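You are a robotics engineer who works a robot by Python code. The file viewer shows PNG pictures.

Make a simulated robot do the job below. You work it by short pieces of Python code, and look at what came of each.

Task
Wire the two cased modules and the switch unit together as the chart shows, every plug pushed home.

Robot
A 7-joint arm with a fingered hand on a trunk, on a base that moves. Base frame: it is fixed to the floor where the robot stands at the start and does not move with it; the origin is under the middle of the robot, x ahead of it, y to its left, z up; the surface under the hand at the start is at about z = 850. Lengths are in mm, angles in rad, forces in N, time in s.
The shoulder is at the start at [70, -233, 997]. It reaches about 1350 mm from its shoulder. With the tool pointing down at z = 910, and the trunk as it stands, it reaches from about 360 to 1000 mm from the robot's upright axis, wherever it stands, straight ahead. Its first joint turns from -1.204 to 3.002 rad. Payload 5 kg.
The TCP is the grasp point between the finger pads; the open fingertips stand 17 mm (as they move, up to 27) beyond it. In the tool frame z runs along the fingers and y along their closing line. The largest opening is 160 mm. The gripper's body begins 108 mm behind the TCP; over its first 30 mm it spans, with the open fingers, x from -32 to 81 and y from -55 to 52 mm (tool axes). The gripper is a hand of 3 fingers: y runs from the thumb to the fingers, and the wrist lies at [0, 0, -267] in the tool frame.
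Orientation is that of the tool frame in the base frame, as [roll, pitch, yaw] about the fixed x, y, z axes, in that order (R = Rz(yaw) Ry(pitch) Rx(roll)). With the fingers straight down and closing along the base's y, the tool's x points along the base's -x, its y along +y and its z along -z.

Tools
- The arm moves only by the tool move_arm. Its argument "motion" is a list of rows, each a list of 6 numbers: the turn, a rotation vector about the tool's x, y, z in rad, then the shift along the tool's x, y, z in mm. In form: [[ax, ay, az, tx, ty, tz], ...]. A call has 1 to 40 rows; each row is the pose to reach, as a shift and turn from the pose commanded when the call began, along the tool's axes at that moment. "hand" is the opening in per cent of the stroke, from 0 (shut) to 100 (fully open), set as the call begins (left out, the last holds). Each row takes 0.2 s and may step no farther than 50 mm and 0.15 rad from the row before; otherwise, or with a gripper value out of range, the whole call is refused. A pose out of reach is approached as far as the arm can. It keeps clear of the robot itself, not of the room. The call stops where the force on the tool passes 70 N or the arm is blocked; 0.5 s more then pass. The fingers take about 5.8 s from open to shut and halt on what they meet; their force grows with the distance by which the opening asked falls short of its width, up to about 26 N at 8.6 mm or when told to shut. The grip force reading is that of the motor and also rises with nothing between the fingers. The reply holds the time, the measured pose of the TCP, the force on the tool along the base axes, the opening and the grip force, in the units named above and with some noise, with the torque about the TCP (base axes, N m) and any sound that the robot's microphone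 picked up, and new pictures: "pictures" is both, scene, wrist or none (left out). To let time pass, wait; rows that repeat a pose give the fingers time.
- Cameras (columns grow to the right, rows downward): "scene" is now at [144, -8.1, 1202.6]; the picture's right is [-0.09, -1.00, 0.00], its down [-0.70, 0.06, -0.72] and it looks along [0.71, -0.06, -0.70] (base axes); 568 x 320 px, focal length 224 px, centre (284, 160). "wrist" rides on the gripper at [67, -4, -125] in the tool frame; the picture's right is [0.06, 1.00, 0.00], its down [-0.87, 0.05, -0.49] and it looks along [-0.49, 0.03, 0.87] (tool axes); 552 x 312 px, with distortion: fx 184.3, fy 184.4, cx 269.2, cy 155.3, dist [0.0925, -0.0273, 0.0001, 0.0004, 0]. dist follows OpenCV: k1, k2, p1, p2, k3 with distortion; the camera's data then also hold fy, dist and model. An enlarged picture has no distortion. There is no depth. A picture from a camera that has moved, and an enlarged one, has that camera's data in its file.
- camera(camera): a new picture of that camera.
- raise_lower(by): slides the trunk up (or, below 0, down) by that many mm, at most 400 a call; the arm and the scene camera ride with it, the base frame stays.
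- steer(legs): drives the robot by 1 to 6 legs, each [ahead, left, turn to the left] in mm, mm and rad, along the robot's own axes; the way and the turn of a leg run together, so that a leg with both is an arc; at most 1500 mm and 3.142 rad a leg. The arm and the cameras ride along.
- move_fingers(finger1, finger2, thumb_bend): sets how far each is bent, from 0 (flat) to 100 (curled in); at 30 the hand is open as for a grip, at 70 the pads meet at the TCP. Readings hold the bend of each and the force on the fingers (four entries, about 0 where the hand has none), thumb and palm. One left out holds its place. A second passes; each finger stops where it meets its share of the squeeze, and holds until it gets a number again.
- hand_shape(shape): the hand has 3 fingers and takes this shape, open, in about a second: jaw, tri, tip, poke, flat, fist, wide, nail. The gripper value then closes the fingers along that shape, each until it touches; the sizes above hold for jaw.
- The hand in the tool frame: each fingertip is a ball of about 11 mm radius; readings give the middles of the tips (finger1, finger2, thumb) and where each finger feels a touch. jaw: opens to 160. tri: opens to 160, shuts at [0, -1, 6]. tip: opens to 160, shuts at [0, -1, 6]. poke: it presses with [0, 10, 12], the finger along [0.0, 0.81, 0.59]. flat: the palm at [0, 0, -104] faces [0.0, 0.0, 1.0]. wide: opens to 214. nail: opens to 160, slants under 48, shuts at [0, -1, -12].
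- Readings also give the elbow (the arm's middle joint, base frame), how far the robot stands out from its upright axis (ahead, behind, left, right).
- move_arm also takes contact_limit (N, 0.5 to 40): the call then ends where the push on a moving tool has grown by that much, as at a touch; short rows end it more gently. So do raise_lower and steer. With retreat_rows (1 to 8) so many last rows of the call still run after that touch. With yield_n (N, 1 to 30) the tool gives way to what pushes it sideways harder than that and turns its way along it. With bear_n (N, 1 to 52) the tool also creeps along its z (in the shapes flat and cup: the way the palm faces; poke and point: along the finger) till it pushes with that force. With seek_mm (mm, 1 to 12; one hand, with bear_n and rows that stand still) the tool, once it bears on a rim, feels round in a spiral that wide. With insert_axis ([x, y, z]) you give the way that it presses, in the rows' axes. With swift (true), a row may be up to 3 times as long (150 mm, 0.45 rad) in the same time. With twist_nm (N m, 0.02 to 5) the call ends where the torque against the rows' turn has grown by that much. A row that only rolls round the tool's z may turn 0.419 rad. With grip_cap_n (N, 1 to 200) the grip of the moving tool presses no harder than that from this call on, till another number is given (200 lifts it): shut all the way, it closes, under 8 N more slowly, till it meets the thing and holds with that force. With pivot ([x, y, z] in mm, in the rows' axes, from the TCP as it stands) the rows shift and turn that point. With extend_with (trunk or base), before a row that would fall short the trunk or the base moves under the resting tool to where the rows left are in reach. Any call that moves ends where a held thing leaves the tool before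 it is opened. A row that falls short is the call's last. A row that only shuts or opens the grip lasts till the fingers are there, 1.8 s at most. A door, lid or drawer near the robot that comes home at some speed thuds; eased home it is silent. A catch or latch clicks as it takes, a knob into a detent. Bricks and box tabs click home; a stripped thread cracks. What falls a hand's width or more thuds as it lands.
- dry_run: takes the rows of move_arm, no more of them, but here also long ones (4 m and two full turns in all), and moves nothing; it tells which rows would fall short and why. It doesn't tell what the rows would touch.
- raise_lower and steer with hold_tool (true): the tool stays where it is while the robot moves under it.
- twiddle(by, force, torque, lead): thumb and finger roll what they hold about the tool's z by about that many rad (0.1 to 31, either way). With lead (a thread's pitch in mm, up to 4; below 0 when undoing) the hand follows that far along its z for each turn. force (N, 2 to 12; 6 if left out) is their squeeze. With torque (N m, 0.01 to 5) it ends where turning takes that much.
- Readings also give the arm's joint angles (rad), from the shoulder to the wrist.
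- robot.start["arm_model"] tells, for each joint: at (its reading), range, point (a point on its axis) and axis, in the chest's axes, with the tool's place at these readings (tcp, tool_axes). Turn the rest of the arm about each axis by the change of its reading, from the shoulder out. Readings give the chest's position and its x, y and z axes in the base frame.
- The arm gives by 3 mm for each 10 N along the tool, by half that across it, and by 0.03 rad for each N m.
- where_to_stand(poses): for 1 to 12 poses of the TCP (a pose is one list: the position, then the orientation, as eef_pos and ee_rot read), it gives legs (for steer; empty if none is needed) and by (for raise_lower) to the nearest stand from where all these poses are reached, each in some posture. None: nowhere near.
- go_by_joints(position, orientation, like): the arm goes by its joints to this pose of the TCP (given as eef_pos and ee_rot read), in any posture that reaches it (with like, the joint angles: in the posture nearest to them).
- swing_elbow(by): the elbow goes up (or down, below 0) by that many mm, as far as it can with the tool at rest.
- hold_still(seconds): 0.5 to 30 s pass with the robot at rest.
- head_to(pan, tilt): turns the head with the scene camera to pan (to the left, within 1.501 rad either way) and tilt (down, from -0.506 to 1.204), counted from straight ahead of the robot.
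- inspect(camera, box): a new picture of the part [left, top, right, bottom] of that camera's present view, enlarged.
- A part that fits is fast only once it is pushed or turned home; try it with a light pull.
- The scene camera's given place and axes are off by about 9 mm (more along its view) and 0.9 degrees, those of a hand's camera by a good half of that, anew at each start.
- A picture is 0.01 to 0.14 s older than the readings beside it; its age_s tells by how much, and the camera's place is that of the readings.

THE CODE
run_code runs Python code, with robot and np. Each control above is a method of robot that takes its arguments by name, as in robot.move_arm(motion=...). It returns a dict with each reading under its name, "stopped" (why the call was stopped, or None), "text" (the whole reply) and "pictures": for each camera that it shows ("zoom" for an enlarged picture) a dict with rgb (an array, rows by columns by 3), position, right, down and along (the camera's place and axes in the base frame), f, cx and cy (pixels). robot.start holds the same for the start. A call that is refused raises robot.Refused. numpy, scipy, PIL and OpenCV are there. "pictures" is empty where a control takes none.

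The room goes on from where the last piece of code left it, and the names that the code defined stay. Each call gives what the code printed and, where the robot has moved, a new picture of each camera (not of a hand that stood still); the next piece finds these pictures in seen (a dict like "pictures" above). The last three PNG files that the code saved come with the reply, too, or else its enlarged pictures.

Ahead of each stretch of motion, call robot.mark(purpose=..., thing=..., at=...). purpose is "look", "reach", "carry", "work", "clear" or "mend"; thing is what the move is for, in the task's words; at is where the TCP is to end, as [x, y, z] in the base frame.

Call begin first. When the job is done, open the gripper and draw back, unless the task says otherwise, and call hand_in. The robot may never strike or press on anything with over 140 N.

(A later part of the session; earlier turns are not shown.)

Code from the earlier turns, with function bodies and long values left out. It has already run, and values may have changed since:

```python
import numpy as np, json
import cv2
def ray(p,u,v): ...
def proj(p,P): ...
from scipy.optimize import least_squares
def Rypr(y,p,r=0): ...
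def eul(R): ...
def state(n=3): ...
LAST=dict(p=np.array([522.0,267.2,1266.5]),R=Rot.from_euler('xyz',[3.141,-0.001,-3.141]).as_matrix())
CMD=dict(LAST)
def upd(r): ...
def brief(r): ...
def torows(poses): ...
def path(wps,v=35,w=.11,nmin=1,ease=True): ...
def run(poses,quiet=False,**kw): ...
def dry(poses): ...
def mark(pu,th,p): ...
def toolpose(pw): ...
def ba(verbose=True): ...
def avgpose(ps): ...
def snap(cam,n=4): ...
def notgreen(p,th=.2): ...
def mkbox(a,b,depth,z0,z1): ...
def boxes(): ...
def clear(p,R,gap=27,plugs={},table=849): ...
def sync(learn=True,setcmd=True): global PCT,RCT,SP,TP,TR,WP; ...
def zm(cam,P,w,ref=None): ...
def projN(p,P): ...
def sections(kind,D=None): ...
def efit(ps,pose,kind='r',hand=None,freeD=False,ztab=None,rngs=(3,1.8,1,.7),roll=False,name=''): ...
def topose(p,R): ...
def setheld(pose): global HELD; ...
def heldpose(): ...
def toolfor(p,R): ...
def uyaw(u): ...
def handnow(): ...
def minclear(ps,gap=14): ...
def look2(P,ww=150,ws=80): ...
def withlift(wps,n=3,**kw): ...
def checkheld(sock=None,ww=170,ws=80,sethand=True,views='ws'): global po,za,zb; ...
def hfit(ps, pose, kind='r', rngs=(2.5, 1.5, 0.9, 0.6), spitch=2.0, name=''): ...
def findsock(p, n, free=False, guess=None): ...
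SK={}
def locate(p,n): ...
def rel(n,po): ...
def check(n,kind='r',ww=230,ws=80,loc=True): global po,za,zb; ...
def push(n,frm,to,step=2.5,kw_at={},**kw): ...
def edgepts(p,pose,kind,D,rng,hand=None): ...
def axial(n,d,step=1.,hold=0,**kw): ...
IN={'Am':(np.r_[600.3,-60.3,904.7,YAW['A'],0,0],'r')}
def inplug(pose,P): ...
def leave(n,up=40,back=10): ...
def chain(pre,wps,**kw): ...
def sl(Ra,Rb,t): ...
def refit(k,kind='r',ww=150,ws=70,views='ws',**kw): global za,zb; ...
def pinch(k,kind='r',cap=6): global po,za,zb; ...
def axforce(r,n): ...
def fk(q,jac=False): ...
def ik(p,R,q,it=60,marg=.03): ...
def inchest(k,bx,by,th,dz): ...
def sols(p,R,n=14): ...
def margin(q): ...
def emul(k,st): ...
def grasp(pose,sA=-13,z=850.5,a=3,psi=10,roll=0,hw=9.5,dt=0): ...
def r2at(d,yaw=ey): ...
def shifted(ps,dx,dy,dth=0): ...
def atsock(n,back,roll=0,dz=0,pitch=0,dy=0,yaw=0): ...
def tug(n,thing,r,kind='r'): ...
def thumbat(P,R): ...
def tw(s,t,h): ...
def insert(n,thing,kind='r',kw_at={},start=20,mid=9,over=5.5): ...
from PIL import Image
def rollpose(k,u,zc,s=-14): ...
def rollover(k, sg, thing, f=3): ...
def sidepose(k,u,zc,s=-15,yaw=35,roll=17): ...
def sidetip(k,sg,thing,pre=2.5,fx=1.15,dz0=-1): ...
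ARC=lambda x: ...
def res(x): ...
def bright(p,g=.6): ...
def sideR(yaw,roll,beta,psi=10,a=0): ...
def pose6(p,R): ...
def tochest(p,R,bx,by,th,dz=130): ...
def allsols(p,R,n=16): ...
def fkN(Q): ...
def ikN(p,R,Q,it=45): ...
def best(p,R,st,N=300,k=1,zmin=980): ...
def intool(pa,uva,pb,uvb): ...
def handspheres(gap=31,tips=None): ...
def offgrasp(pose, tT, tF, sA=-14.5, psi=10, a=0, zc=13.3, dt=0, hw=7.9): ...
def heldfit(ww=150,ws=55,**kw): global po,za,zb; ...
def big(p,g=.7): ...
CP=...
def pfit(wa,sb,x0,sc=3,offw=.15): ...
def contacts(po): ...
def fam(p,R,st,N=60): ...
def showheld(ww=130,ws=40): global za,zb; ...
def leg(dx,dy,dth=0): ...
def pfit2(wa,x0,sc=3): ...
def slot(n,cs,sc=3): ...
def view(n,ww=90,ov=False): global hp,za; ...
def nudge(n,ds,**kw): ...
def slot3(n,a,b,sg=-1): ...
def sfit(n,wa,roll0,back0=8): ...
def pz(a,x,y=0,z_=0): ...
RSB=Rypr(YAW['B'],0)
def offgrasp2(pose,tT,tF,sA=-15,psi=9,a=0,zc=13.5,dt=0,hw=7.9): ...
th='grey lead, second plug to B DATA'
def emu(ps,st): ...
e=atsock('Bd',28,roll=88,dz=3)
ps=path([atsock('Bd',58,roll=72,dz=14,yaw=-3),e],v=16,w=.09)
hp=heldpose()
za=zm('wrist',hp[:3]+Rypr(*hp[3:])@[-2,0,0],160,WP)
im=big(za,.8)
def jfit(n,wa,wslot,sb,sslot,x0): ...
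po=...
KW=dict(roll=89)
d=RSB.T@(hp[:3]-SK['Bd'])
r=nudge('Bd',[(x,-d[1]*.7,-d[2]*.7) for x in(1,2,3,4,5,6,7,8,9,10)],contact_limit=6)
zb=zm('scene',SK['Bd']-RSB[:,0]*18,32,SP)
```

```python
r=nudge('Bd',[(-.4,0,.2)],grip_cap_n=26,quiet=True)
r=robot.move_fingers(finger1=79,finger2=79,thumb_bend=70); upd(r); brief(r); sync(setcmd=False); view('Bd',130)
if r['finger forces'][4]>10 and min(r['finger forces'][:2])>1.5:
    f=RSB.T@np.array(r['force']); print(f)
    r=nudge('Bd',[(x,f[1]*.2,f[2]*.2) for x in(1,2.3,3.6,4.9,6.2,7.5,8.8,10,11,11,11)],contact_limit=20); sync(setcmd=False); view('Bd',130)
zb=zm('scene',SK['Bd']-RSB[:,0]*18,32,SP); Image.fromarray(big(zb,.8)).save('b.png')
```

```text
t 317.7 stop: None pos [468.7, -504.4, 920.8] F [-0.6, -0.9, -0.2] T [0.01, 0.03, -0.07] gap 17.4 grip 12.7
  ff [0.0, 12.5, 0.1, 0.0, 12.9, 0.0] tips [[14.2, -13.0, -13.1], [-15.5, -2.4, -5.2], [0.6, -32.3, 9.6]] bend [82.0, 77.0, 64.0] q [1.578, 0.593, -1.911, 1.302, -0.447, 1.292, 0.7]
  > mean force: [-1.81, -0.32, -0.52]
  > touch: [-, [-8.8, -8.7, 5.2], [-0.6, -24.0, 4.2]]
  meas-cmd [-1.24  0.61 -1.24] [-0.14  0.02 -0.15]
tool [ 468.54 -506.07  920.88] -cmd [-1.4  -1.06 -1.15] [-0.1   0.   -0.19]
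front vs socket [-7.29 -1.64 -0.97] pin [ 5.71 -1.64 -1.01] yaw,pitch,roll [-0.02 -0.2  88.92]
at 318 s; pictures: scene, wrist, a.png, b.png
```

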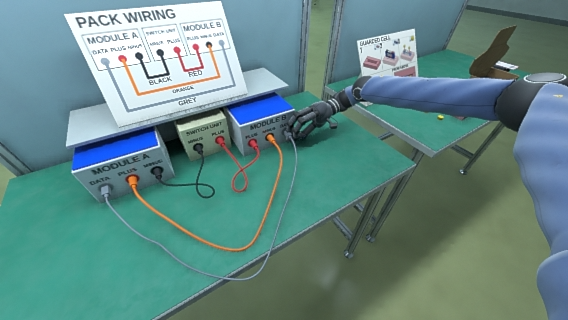

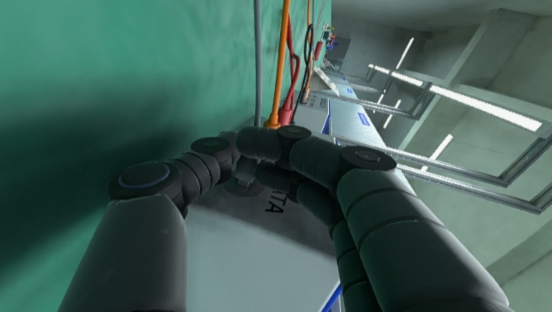

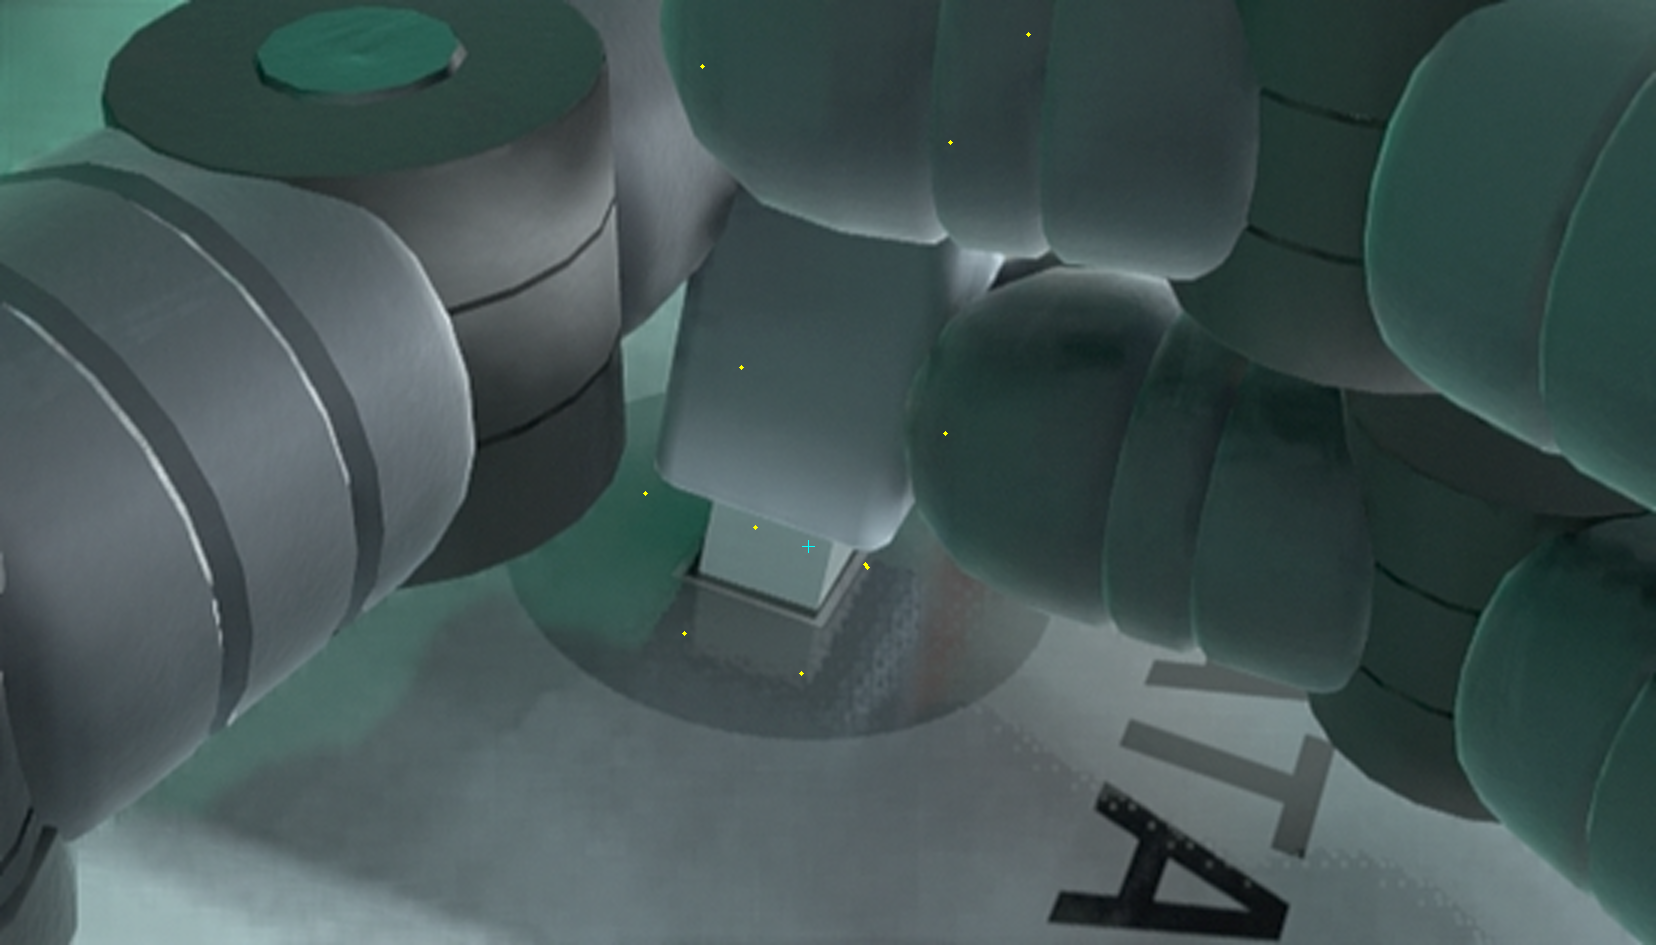

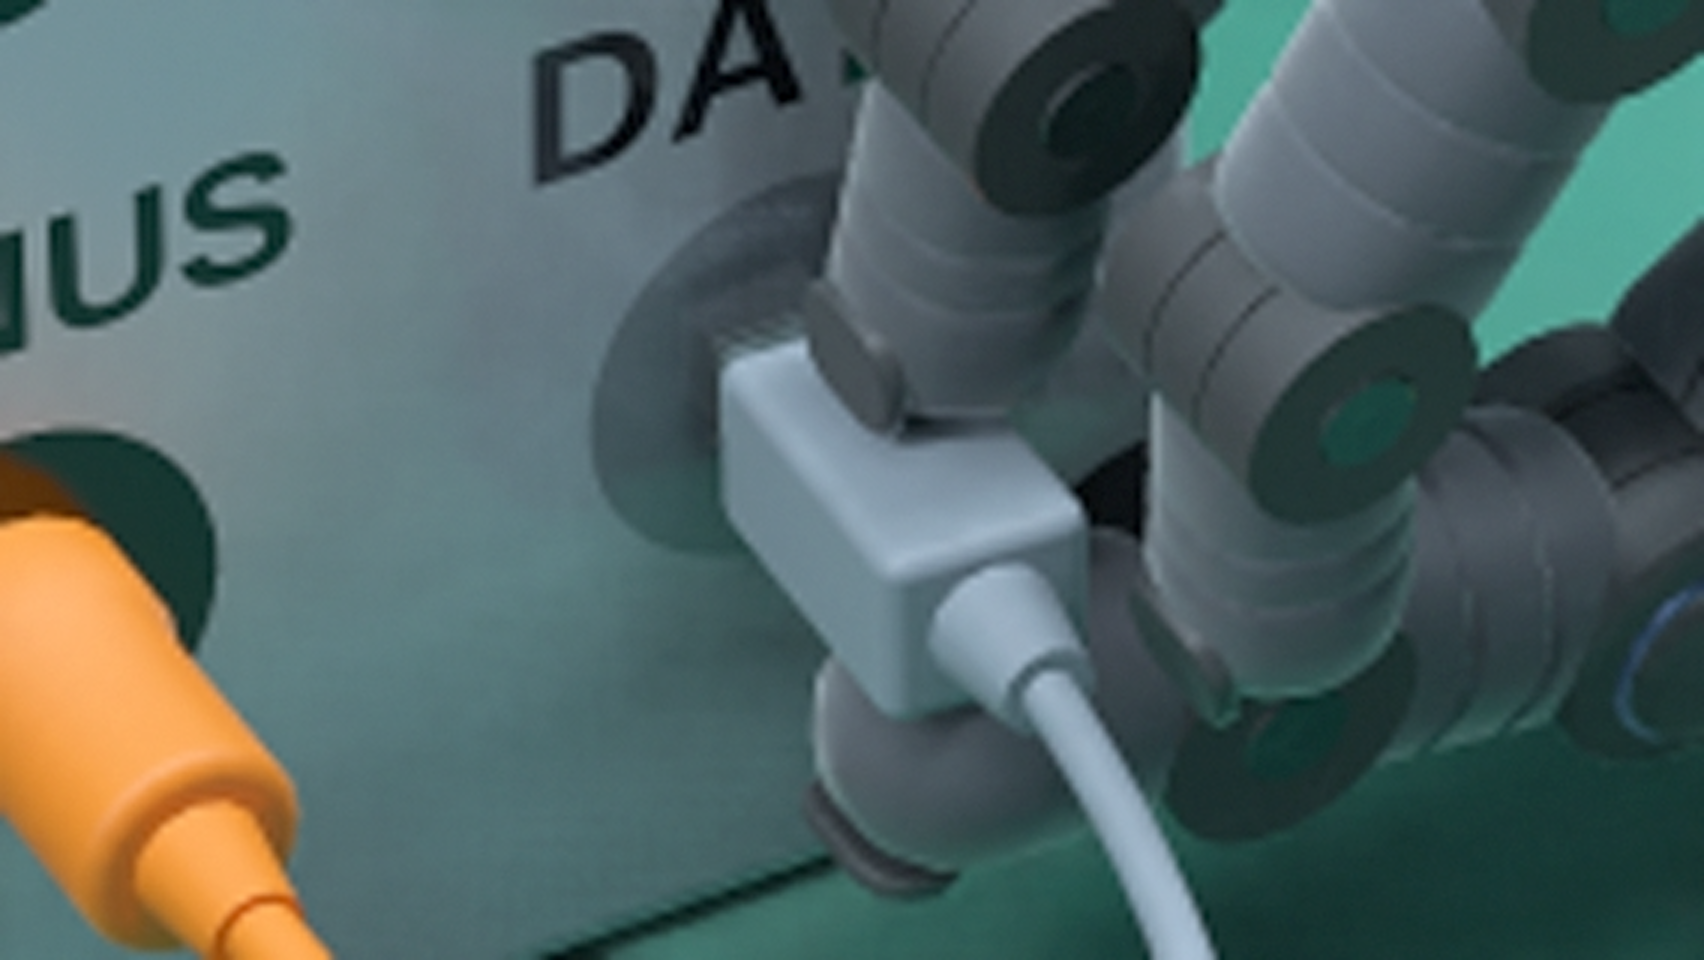

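```python
mark('mend',th+': grip it anew',CMD['p']+RSB@[-3,6,0])
r=robot.move_fingers(finger1=74,finger2=74,thumb_bend=57); upd(r); brief(r)
r=nudge('Bd',[(-1,1.5,0),(-2.4,4,0),(-3.2,6,0)]); sync()
za=zm('wrist',SK['Bd']-RSB[:,0]*20,140,WP); zb=zm('scene',SK['Bd']-RSB[:,0]*20,32,SP); Image.fromarray(big(za,.7)).save('a.png'); Image.fromarray(big(zb,.8)).save('b.png')
```

```text
t 318.8 stop: None pos [468.7, -504.0, 920.8] F [0.2, -0.2, 0.0] T [0.0, 0.01, -0.01] gap 31.0 grip 0.0
  ff [0.0, 0.0, 0.0, 0.0, 0.1, 0.0] tips [[15.0, 2.0, -0.1], [-15.0, 2.2, 0.0], [0.3, -40.8, 5.0]] bend [74.0, 74.0, 56.0] q [1.578, 0.592, -1.911, 1.302, -0.447, 1.293, 0.698]
  > mean force: [-0.41, 0.06, -0.04]
  meas-cmd [-1.24  1.01 -1.24] [-0.14  0.02 -0.03]
t 319.9 stop: None pos [467.2, -499.7, 922.0] F [0.0, 0.0, 0.2] T [-0.06, -0.02, 0.02] gap 29.9 grip 0.2
  ff [0.0, 0.0, 0.1, 0.0, 0.0, 0.0] tips [[15.0, 2.0, -0.1], [-15.0, 2.2, 0.0], [-0.3, -40.1, 5.4]] bend [74.0, 74.0, 56.0] q [1.576, 0.597, -1.904, 1.319, -0.447, 1.279, 0.702]
  > joints allow a turn about the tool's z of: [2.967, -4.887]
  meas-cmd [-0.59 -1.14 -0.04] [-0.1  -0.1  -0.08]
tool [ 467.67 -499.35  919.62] -cmd [-0.12 -0.8  -2.41] [-0.09  0.01 -0.05]
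at 320 s; pictures: scene, wrist, a.png, b.png
```

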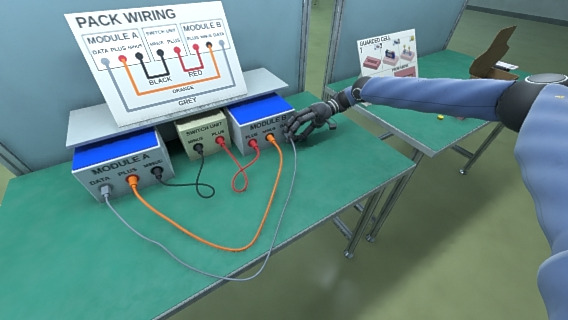

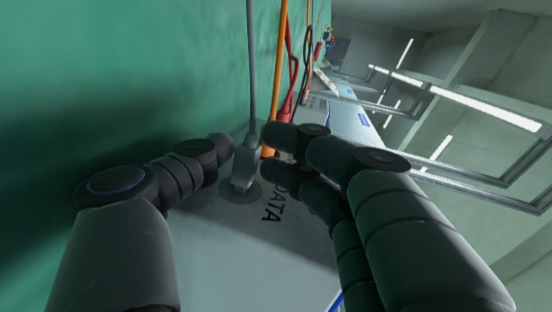

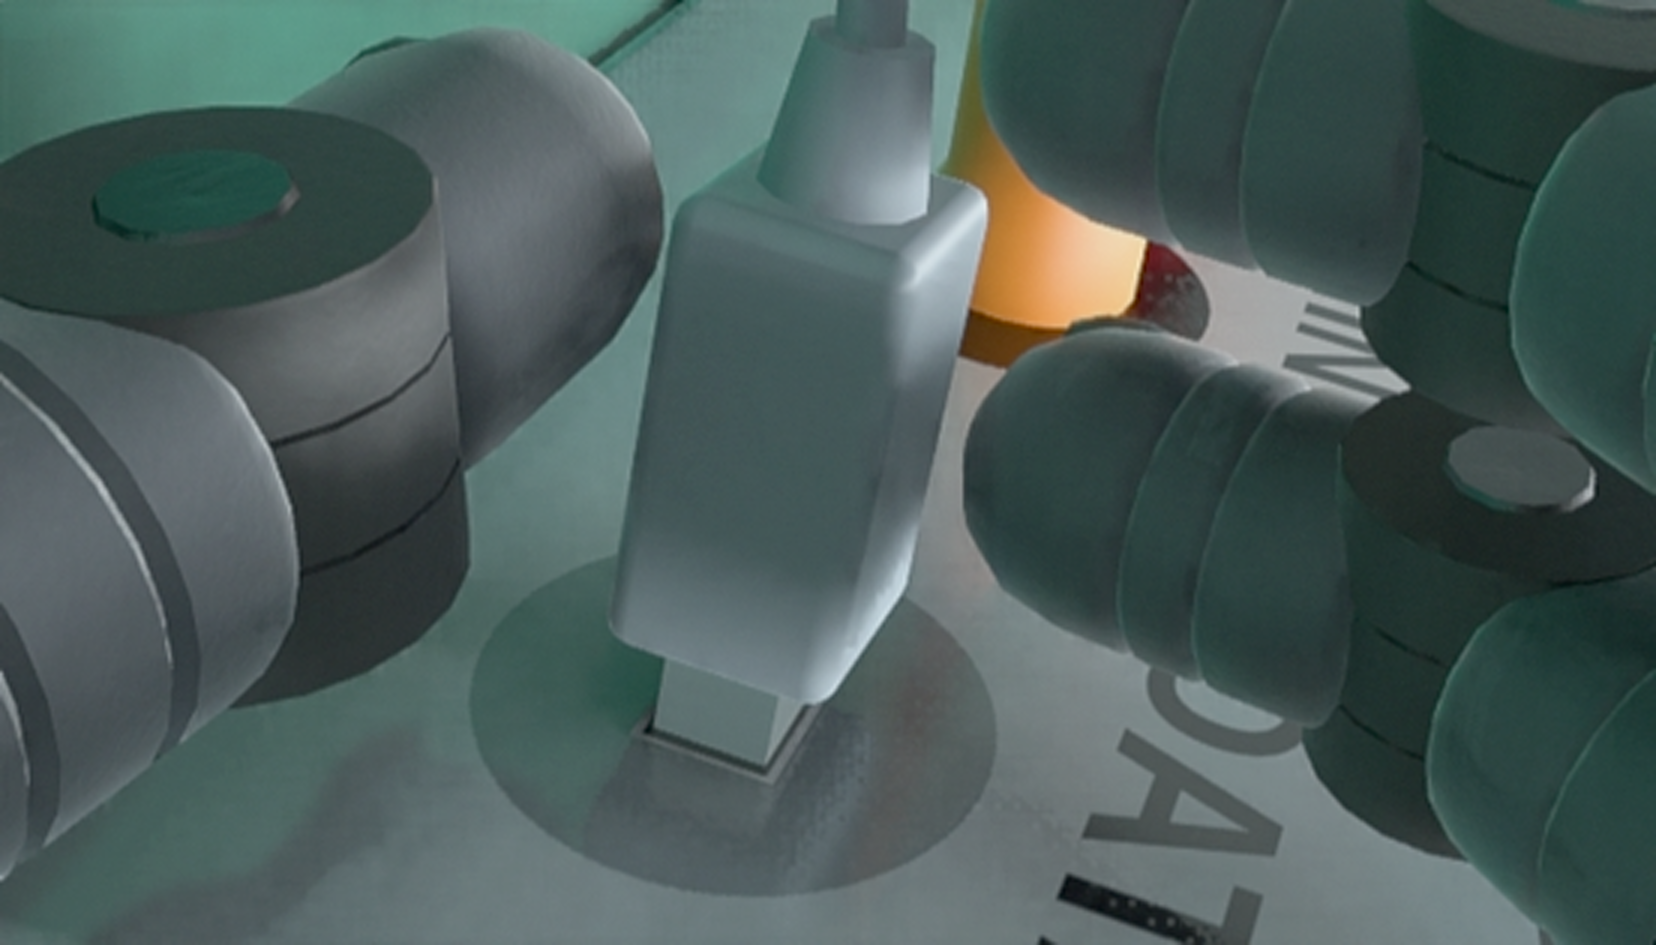

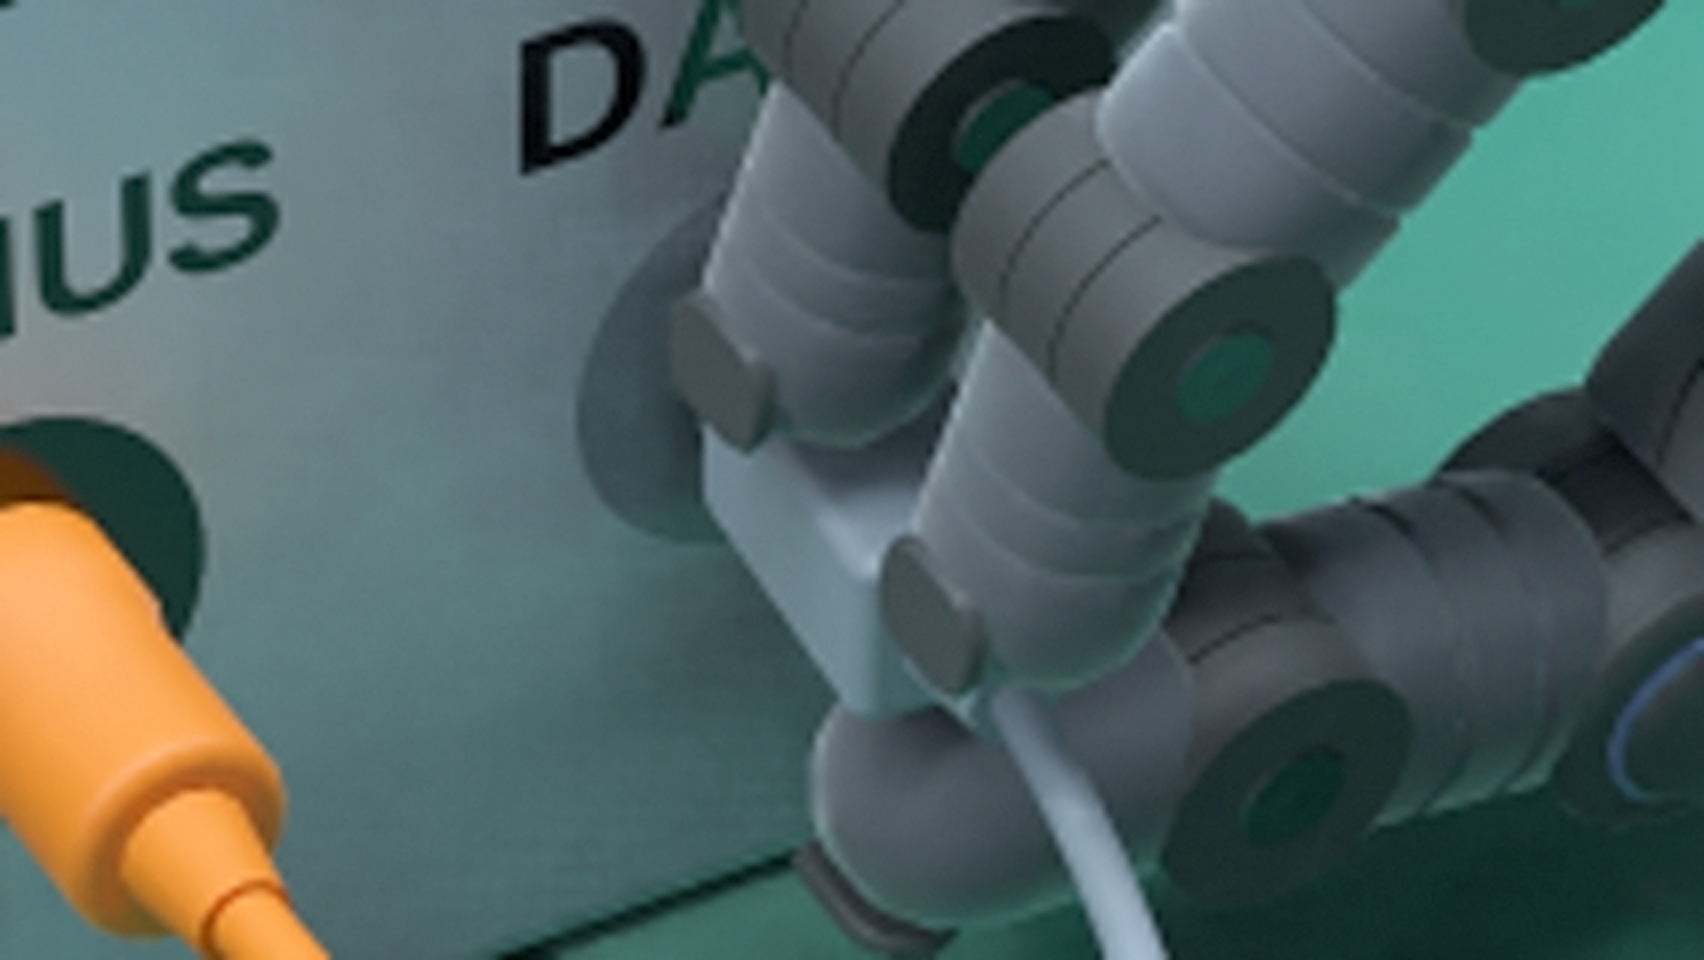

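```python
Image.fromarray(big(za,.8)).save('a.png'); Image.fromarray(big(zb,.8)).save('b.png')
SKold=SK['Bd'].copy()
po=sfit('Bd',dict(rtl=(905,282),rtr=(683,212),rbl=(984,190),ftr=(613,632),ftl=(820,702),fbl=(907,585),rel=(872,32)),90,7)
contacts(po); print(po, SK['Bd'], SKold); print(CP); print(LAST['r']['text'])
```

```text
depth -1.9 back 7.5 ypr [-4.14  1.13  1.27] off [-0.48 -1.67] res [  3.  -3.  -8.  -5.   7.   2.   6.  -1.   9.   2.   6.   1.  -6.   8.  -1.  -6. -20.  -1.   0.   0.]
[-44.29  16.72  -2.69]
[-14.68  20.2   -6.06]
[-23.79 -23.17   2.37]
[ 495.52 -509.72  903.67   -0.24    0.02    1.59] [ 502.87 -511.03  905.49] [ 504.29 -509.89  905.1 ]
{'rtl': (-31, 7.4, 7.9), 'rtr': (-31, -7.4, 7.9), 'rbr': (-31, -7.4, -7.9), 'rbl': (-31, 7.4, -7.9), 'ftr': (-0.5, -7.4, 7.9), 'ftl': (-0.5, 7.4, 7.9), 'fbr': (-0.5, -7.4, -7.9), 'fbl': (-0.5, 7.4, -7.9), 'btr': (11, -4.1, 6.2), 'btl': (11, 4.1, 6.2), 'bbr': (11, -4.1, -6.2), 'bbl': (11, 4.1, -6.2), 'rel': (-41.5, 0, 0)}
time_s: 319.9
eef_pos: [467.2, -499.7, 922.0]
ee_rot: [1.852, 0.135, 3.007]
force: [0.0, 0.0, 0.2]
ft_torque: [-0.06, -0.02, 0.02]
finger_gap: 29.9
grasp_force: 0.2
shape: fingers
bend: [74.0, 74.0, 56.0]
finger forces: [0.0, 0.0, 0.1, 0.0, 0.0, 0.0]
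fingertips: [[15.0, 2.0, -0.1], [-15.0, 2.2, 0.0], [-0.3, -40.1, 5.4]]
joint angles: [1.576, 0.597, -1.904, 1.319, -0.447, 1.279, 0.702]
elbow: [-49.5, -711.3, 1196.8]
joints allow a turn about the tool's z of: [2.967, -4.887]
trunk travel left (down, up): [-598.0, 342.0]
robot x, y, heading: [-147.5, 41.1, -0.692]
stands out: [1011.0, 280.0, 280.0, 621.0]
chest position: [-145.5, 34.9, 1205.5]
chest axes: [[0.7703, -0.6376, -0.0054], [0.6377, 0.7703, 0.0038], [0.0017, -0.0064, 1.0]]
head pan, tilt: [0.0, 0.752]
at 320 s; pictures: a.png, b.png
```

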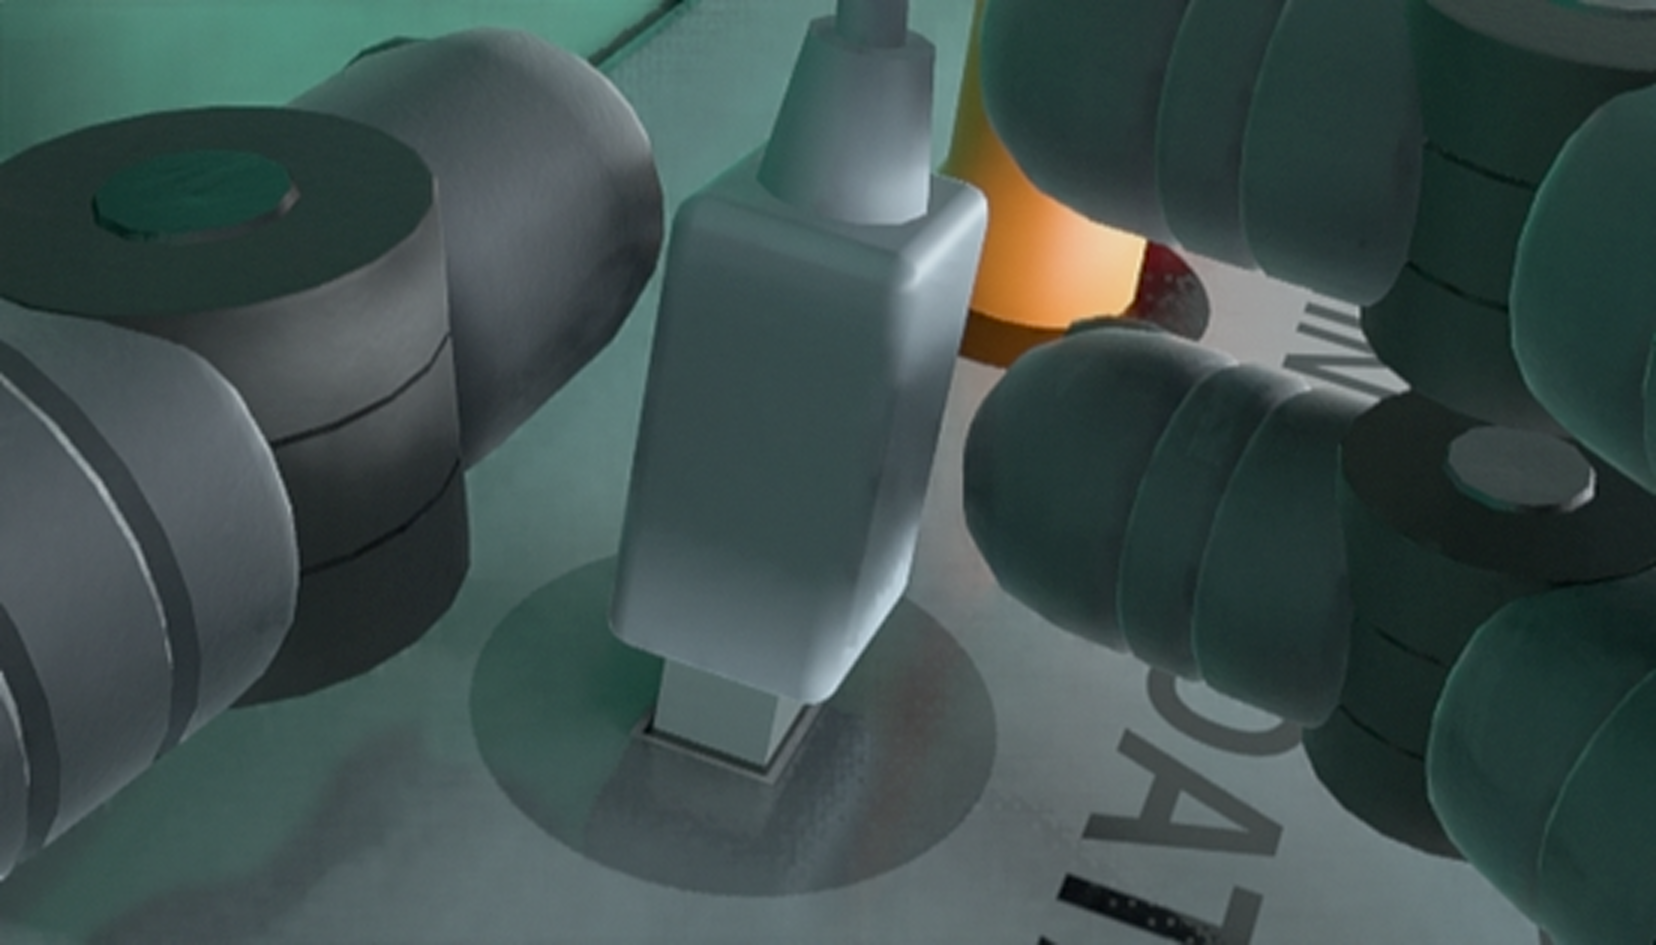

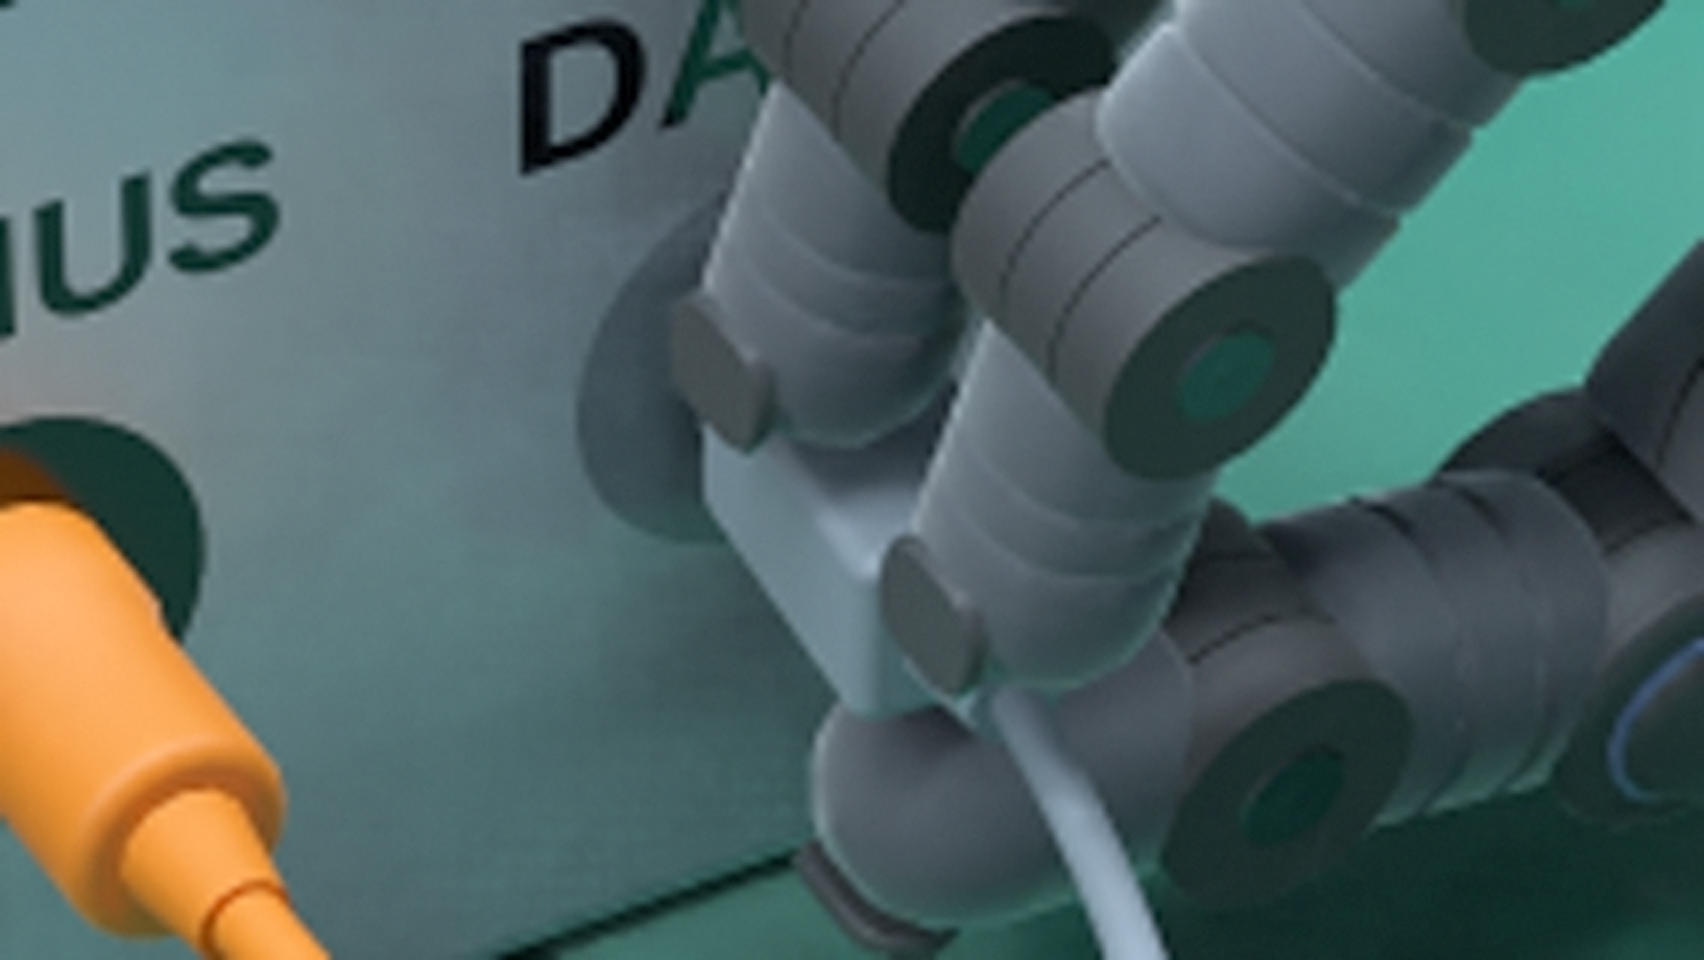

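```python
def ov2(z,po,fn):
    im=big(z,.8)
    R_=Rypr(*po[3:])
    for k in CP:
        cv2.circle(im,tuple(int(x) for x in np.array(proj(z,po[:3]+R_@np.array(CP[k])))*3+1),3,(255,255,0),-1)
    for t in LAST['r']['fingertips']:
        P=TP+TR@t; u=np.array(proj(z,P))*3+1; d=(P-z['position'])@z['along']
        cv2.circle(im,tuple(int(x) for x in u),int(11*z['f']/d*3),(255,0,255),1)
    cv2.drawMarker(im,tuple(int(x) for x in proj(z,SK['Bd'])*3+1),(0,255,255),cv2.MARKER_CROSS,12)
    Image.fromarray(im).save(fn)
ov2(za,po,'a.png'); ov2(zb,po,'b.png')
print(TP,TR)
```

```text
[ 467.67 -499.35  919.62] [[-0.98 -0.09  0.16]
 [ 0.13  0.29  0.95]
 [-0.13  0.95 -0.28]]
at 320 s; pictures: a.png, b.png
```

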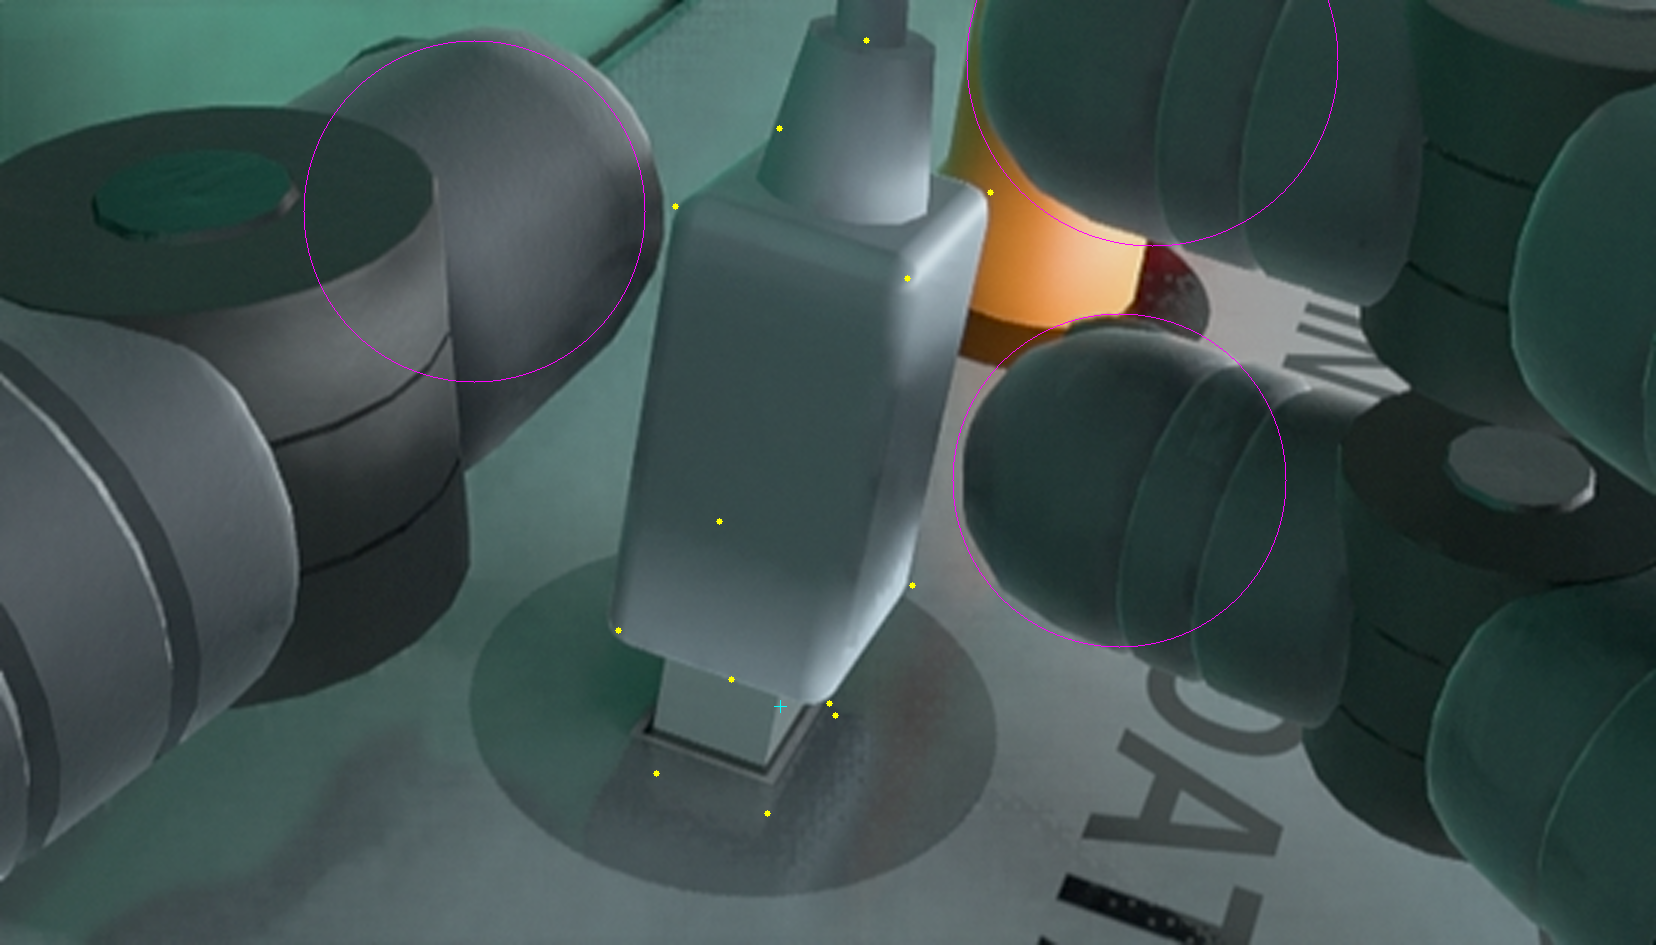

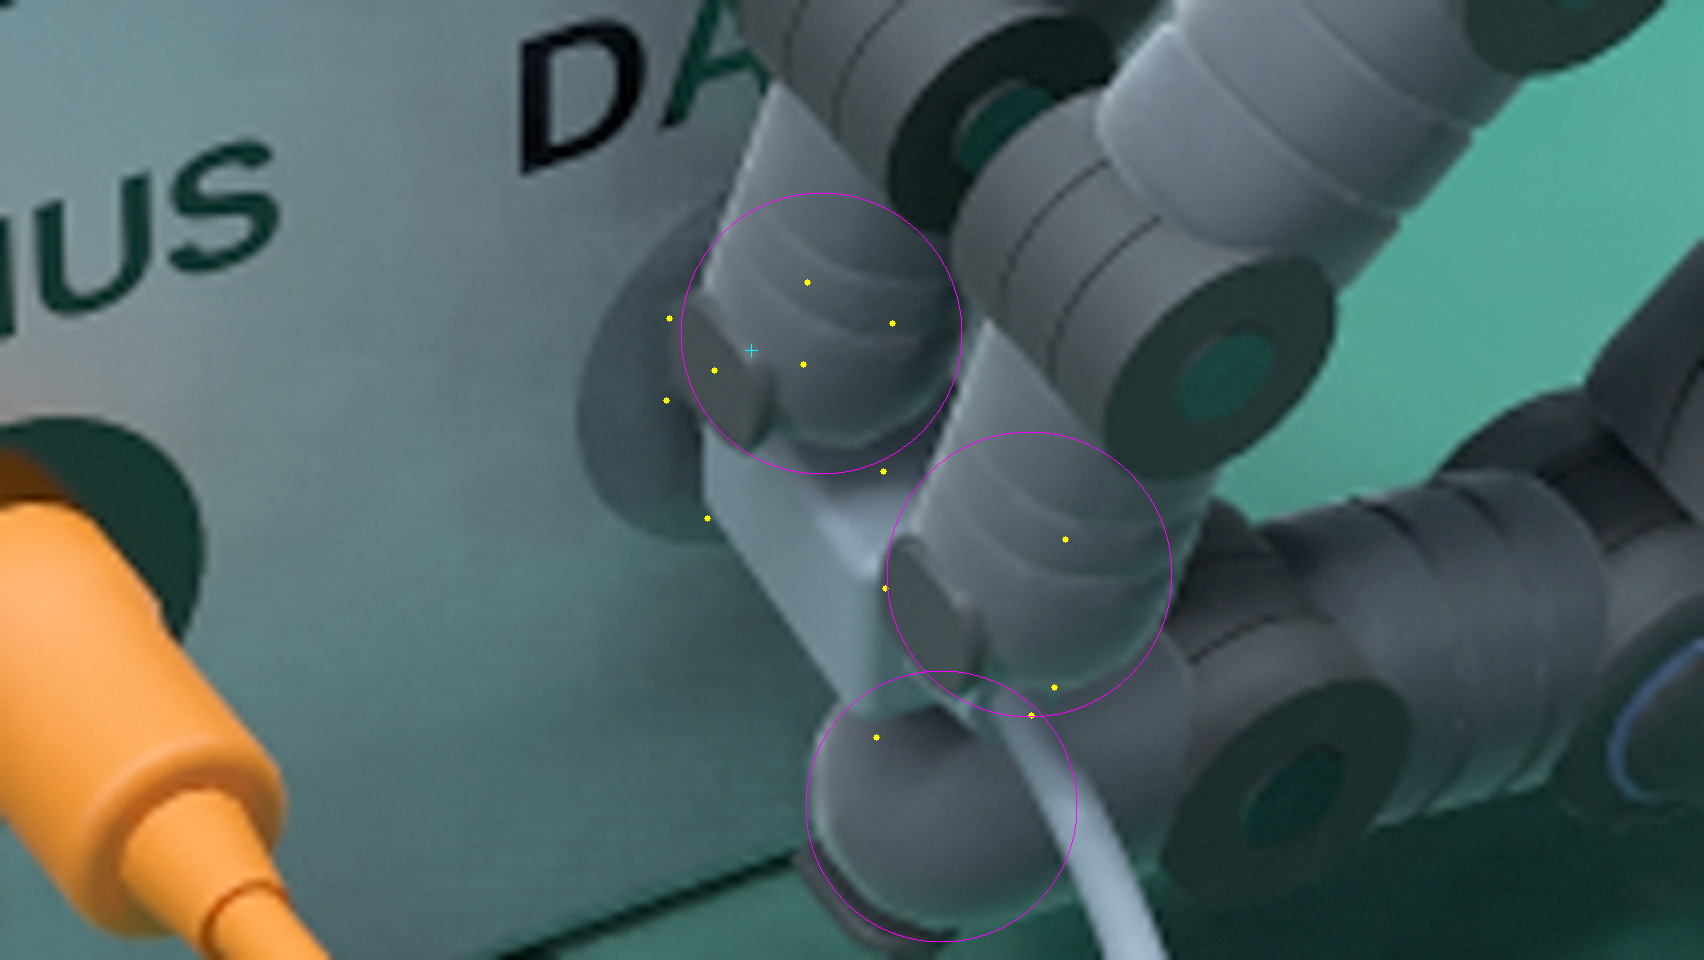

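```python
mark('work',th,CMD['p'])
r=robot.move_fingers(finger1=77,finger2=77.5,thumb_bend=70); upd(r); brief(r)
sync(setcmd=False)
za=zm('wrist',SK['Bd']-RSB[:,0]*22,100,WP); zb=zm('scene',SK['Bd']-RSB[:,0]*22,70,SP)
Image.fromarray(big(za,.8)).save('a.png'); Image.fromarray(big(zb,.8)).save('b.png')
```

```text
t 320.9 stop: None pos [468.0, -499.7, 922.1] F [-1.6, -1.6, 0.2] T [-0.03, 0.05, -0.06] gap 20.7 grip 12.7
  ff [5.5, 7.9, 0.0, 0.0, 12.9, 0.1] tips [[15.2, -3.8, -3.2], [-15.1, -2.2, -4.1], [0.1, -31.1, 10.4]] bend [76.0, 76.0, 66.0] q [1.578, 0.599, -1.904, 1.319, -0.449, 1.278, 0.703]
  > mean force: [-0.31, -1.38, 0.17]
  > touch: [[11.7, -7.4, 5.7], [-9.1, -8.0, 6.4], [-1.9, -23.2, 2.9]]
  meas-cmd [ 0.33 -0.35  2.48] [-0.05  0.06 -0.1 ]
tool [ 466.66 -499.97  921.06] -cmd [-1.   -0.62  1.44] [ 0.04 -0.03 -0.09]
at 321 s; pictures: scene, wrist, a.png, b.png
```

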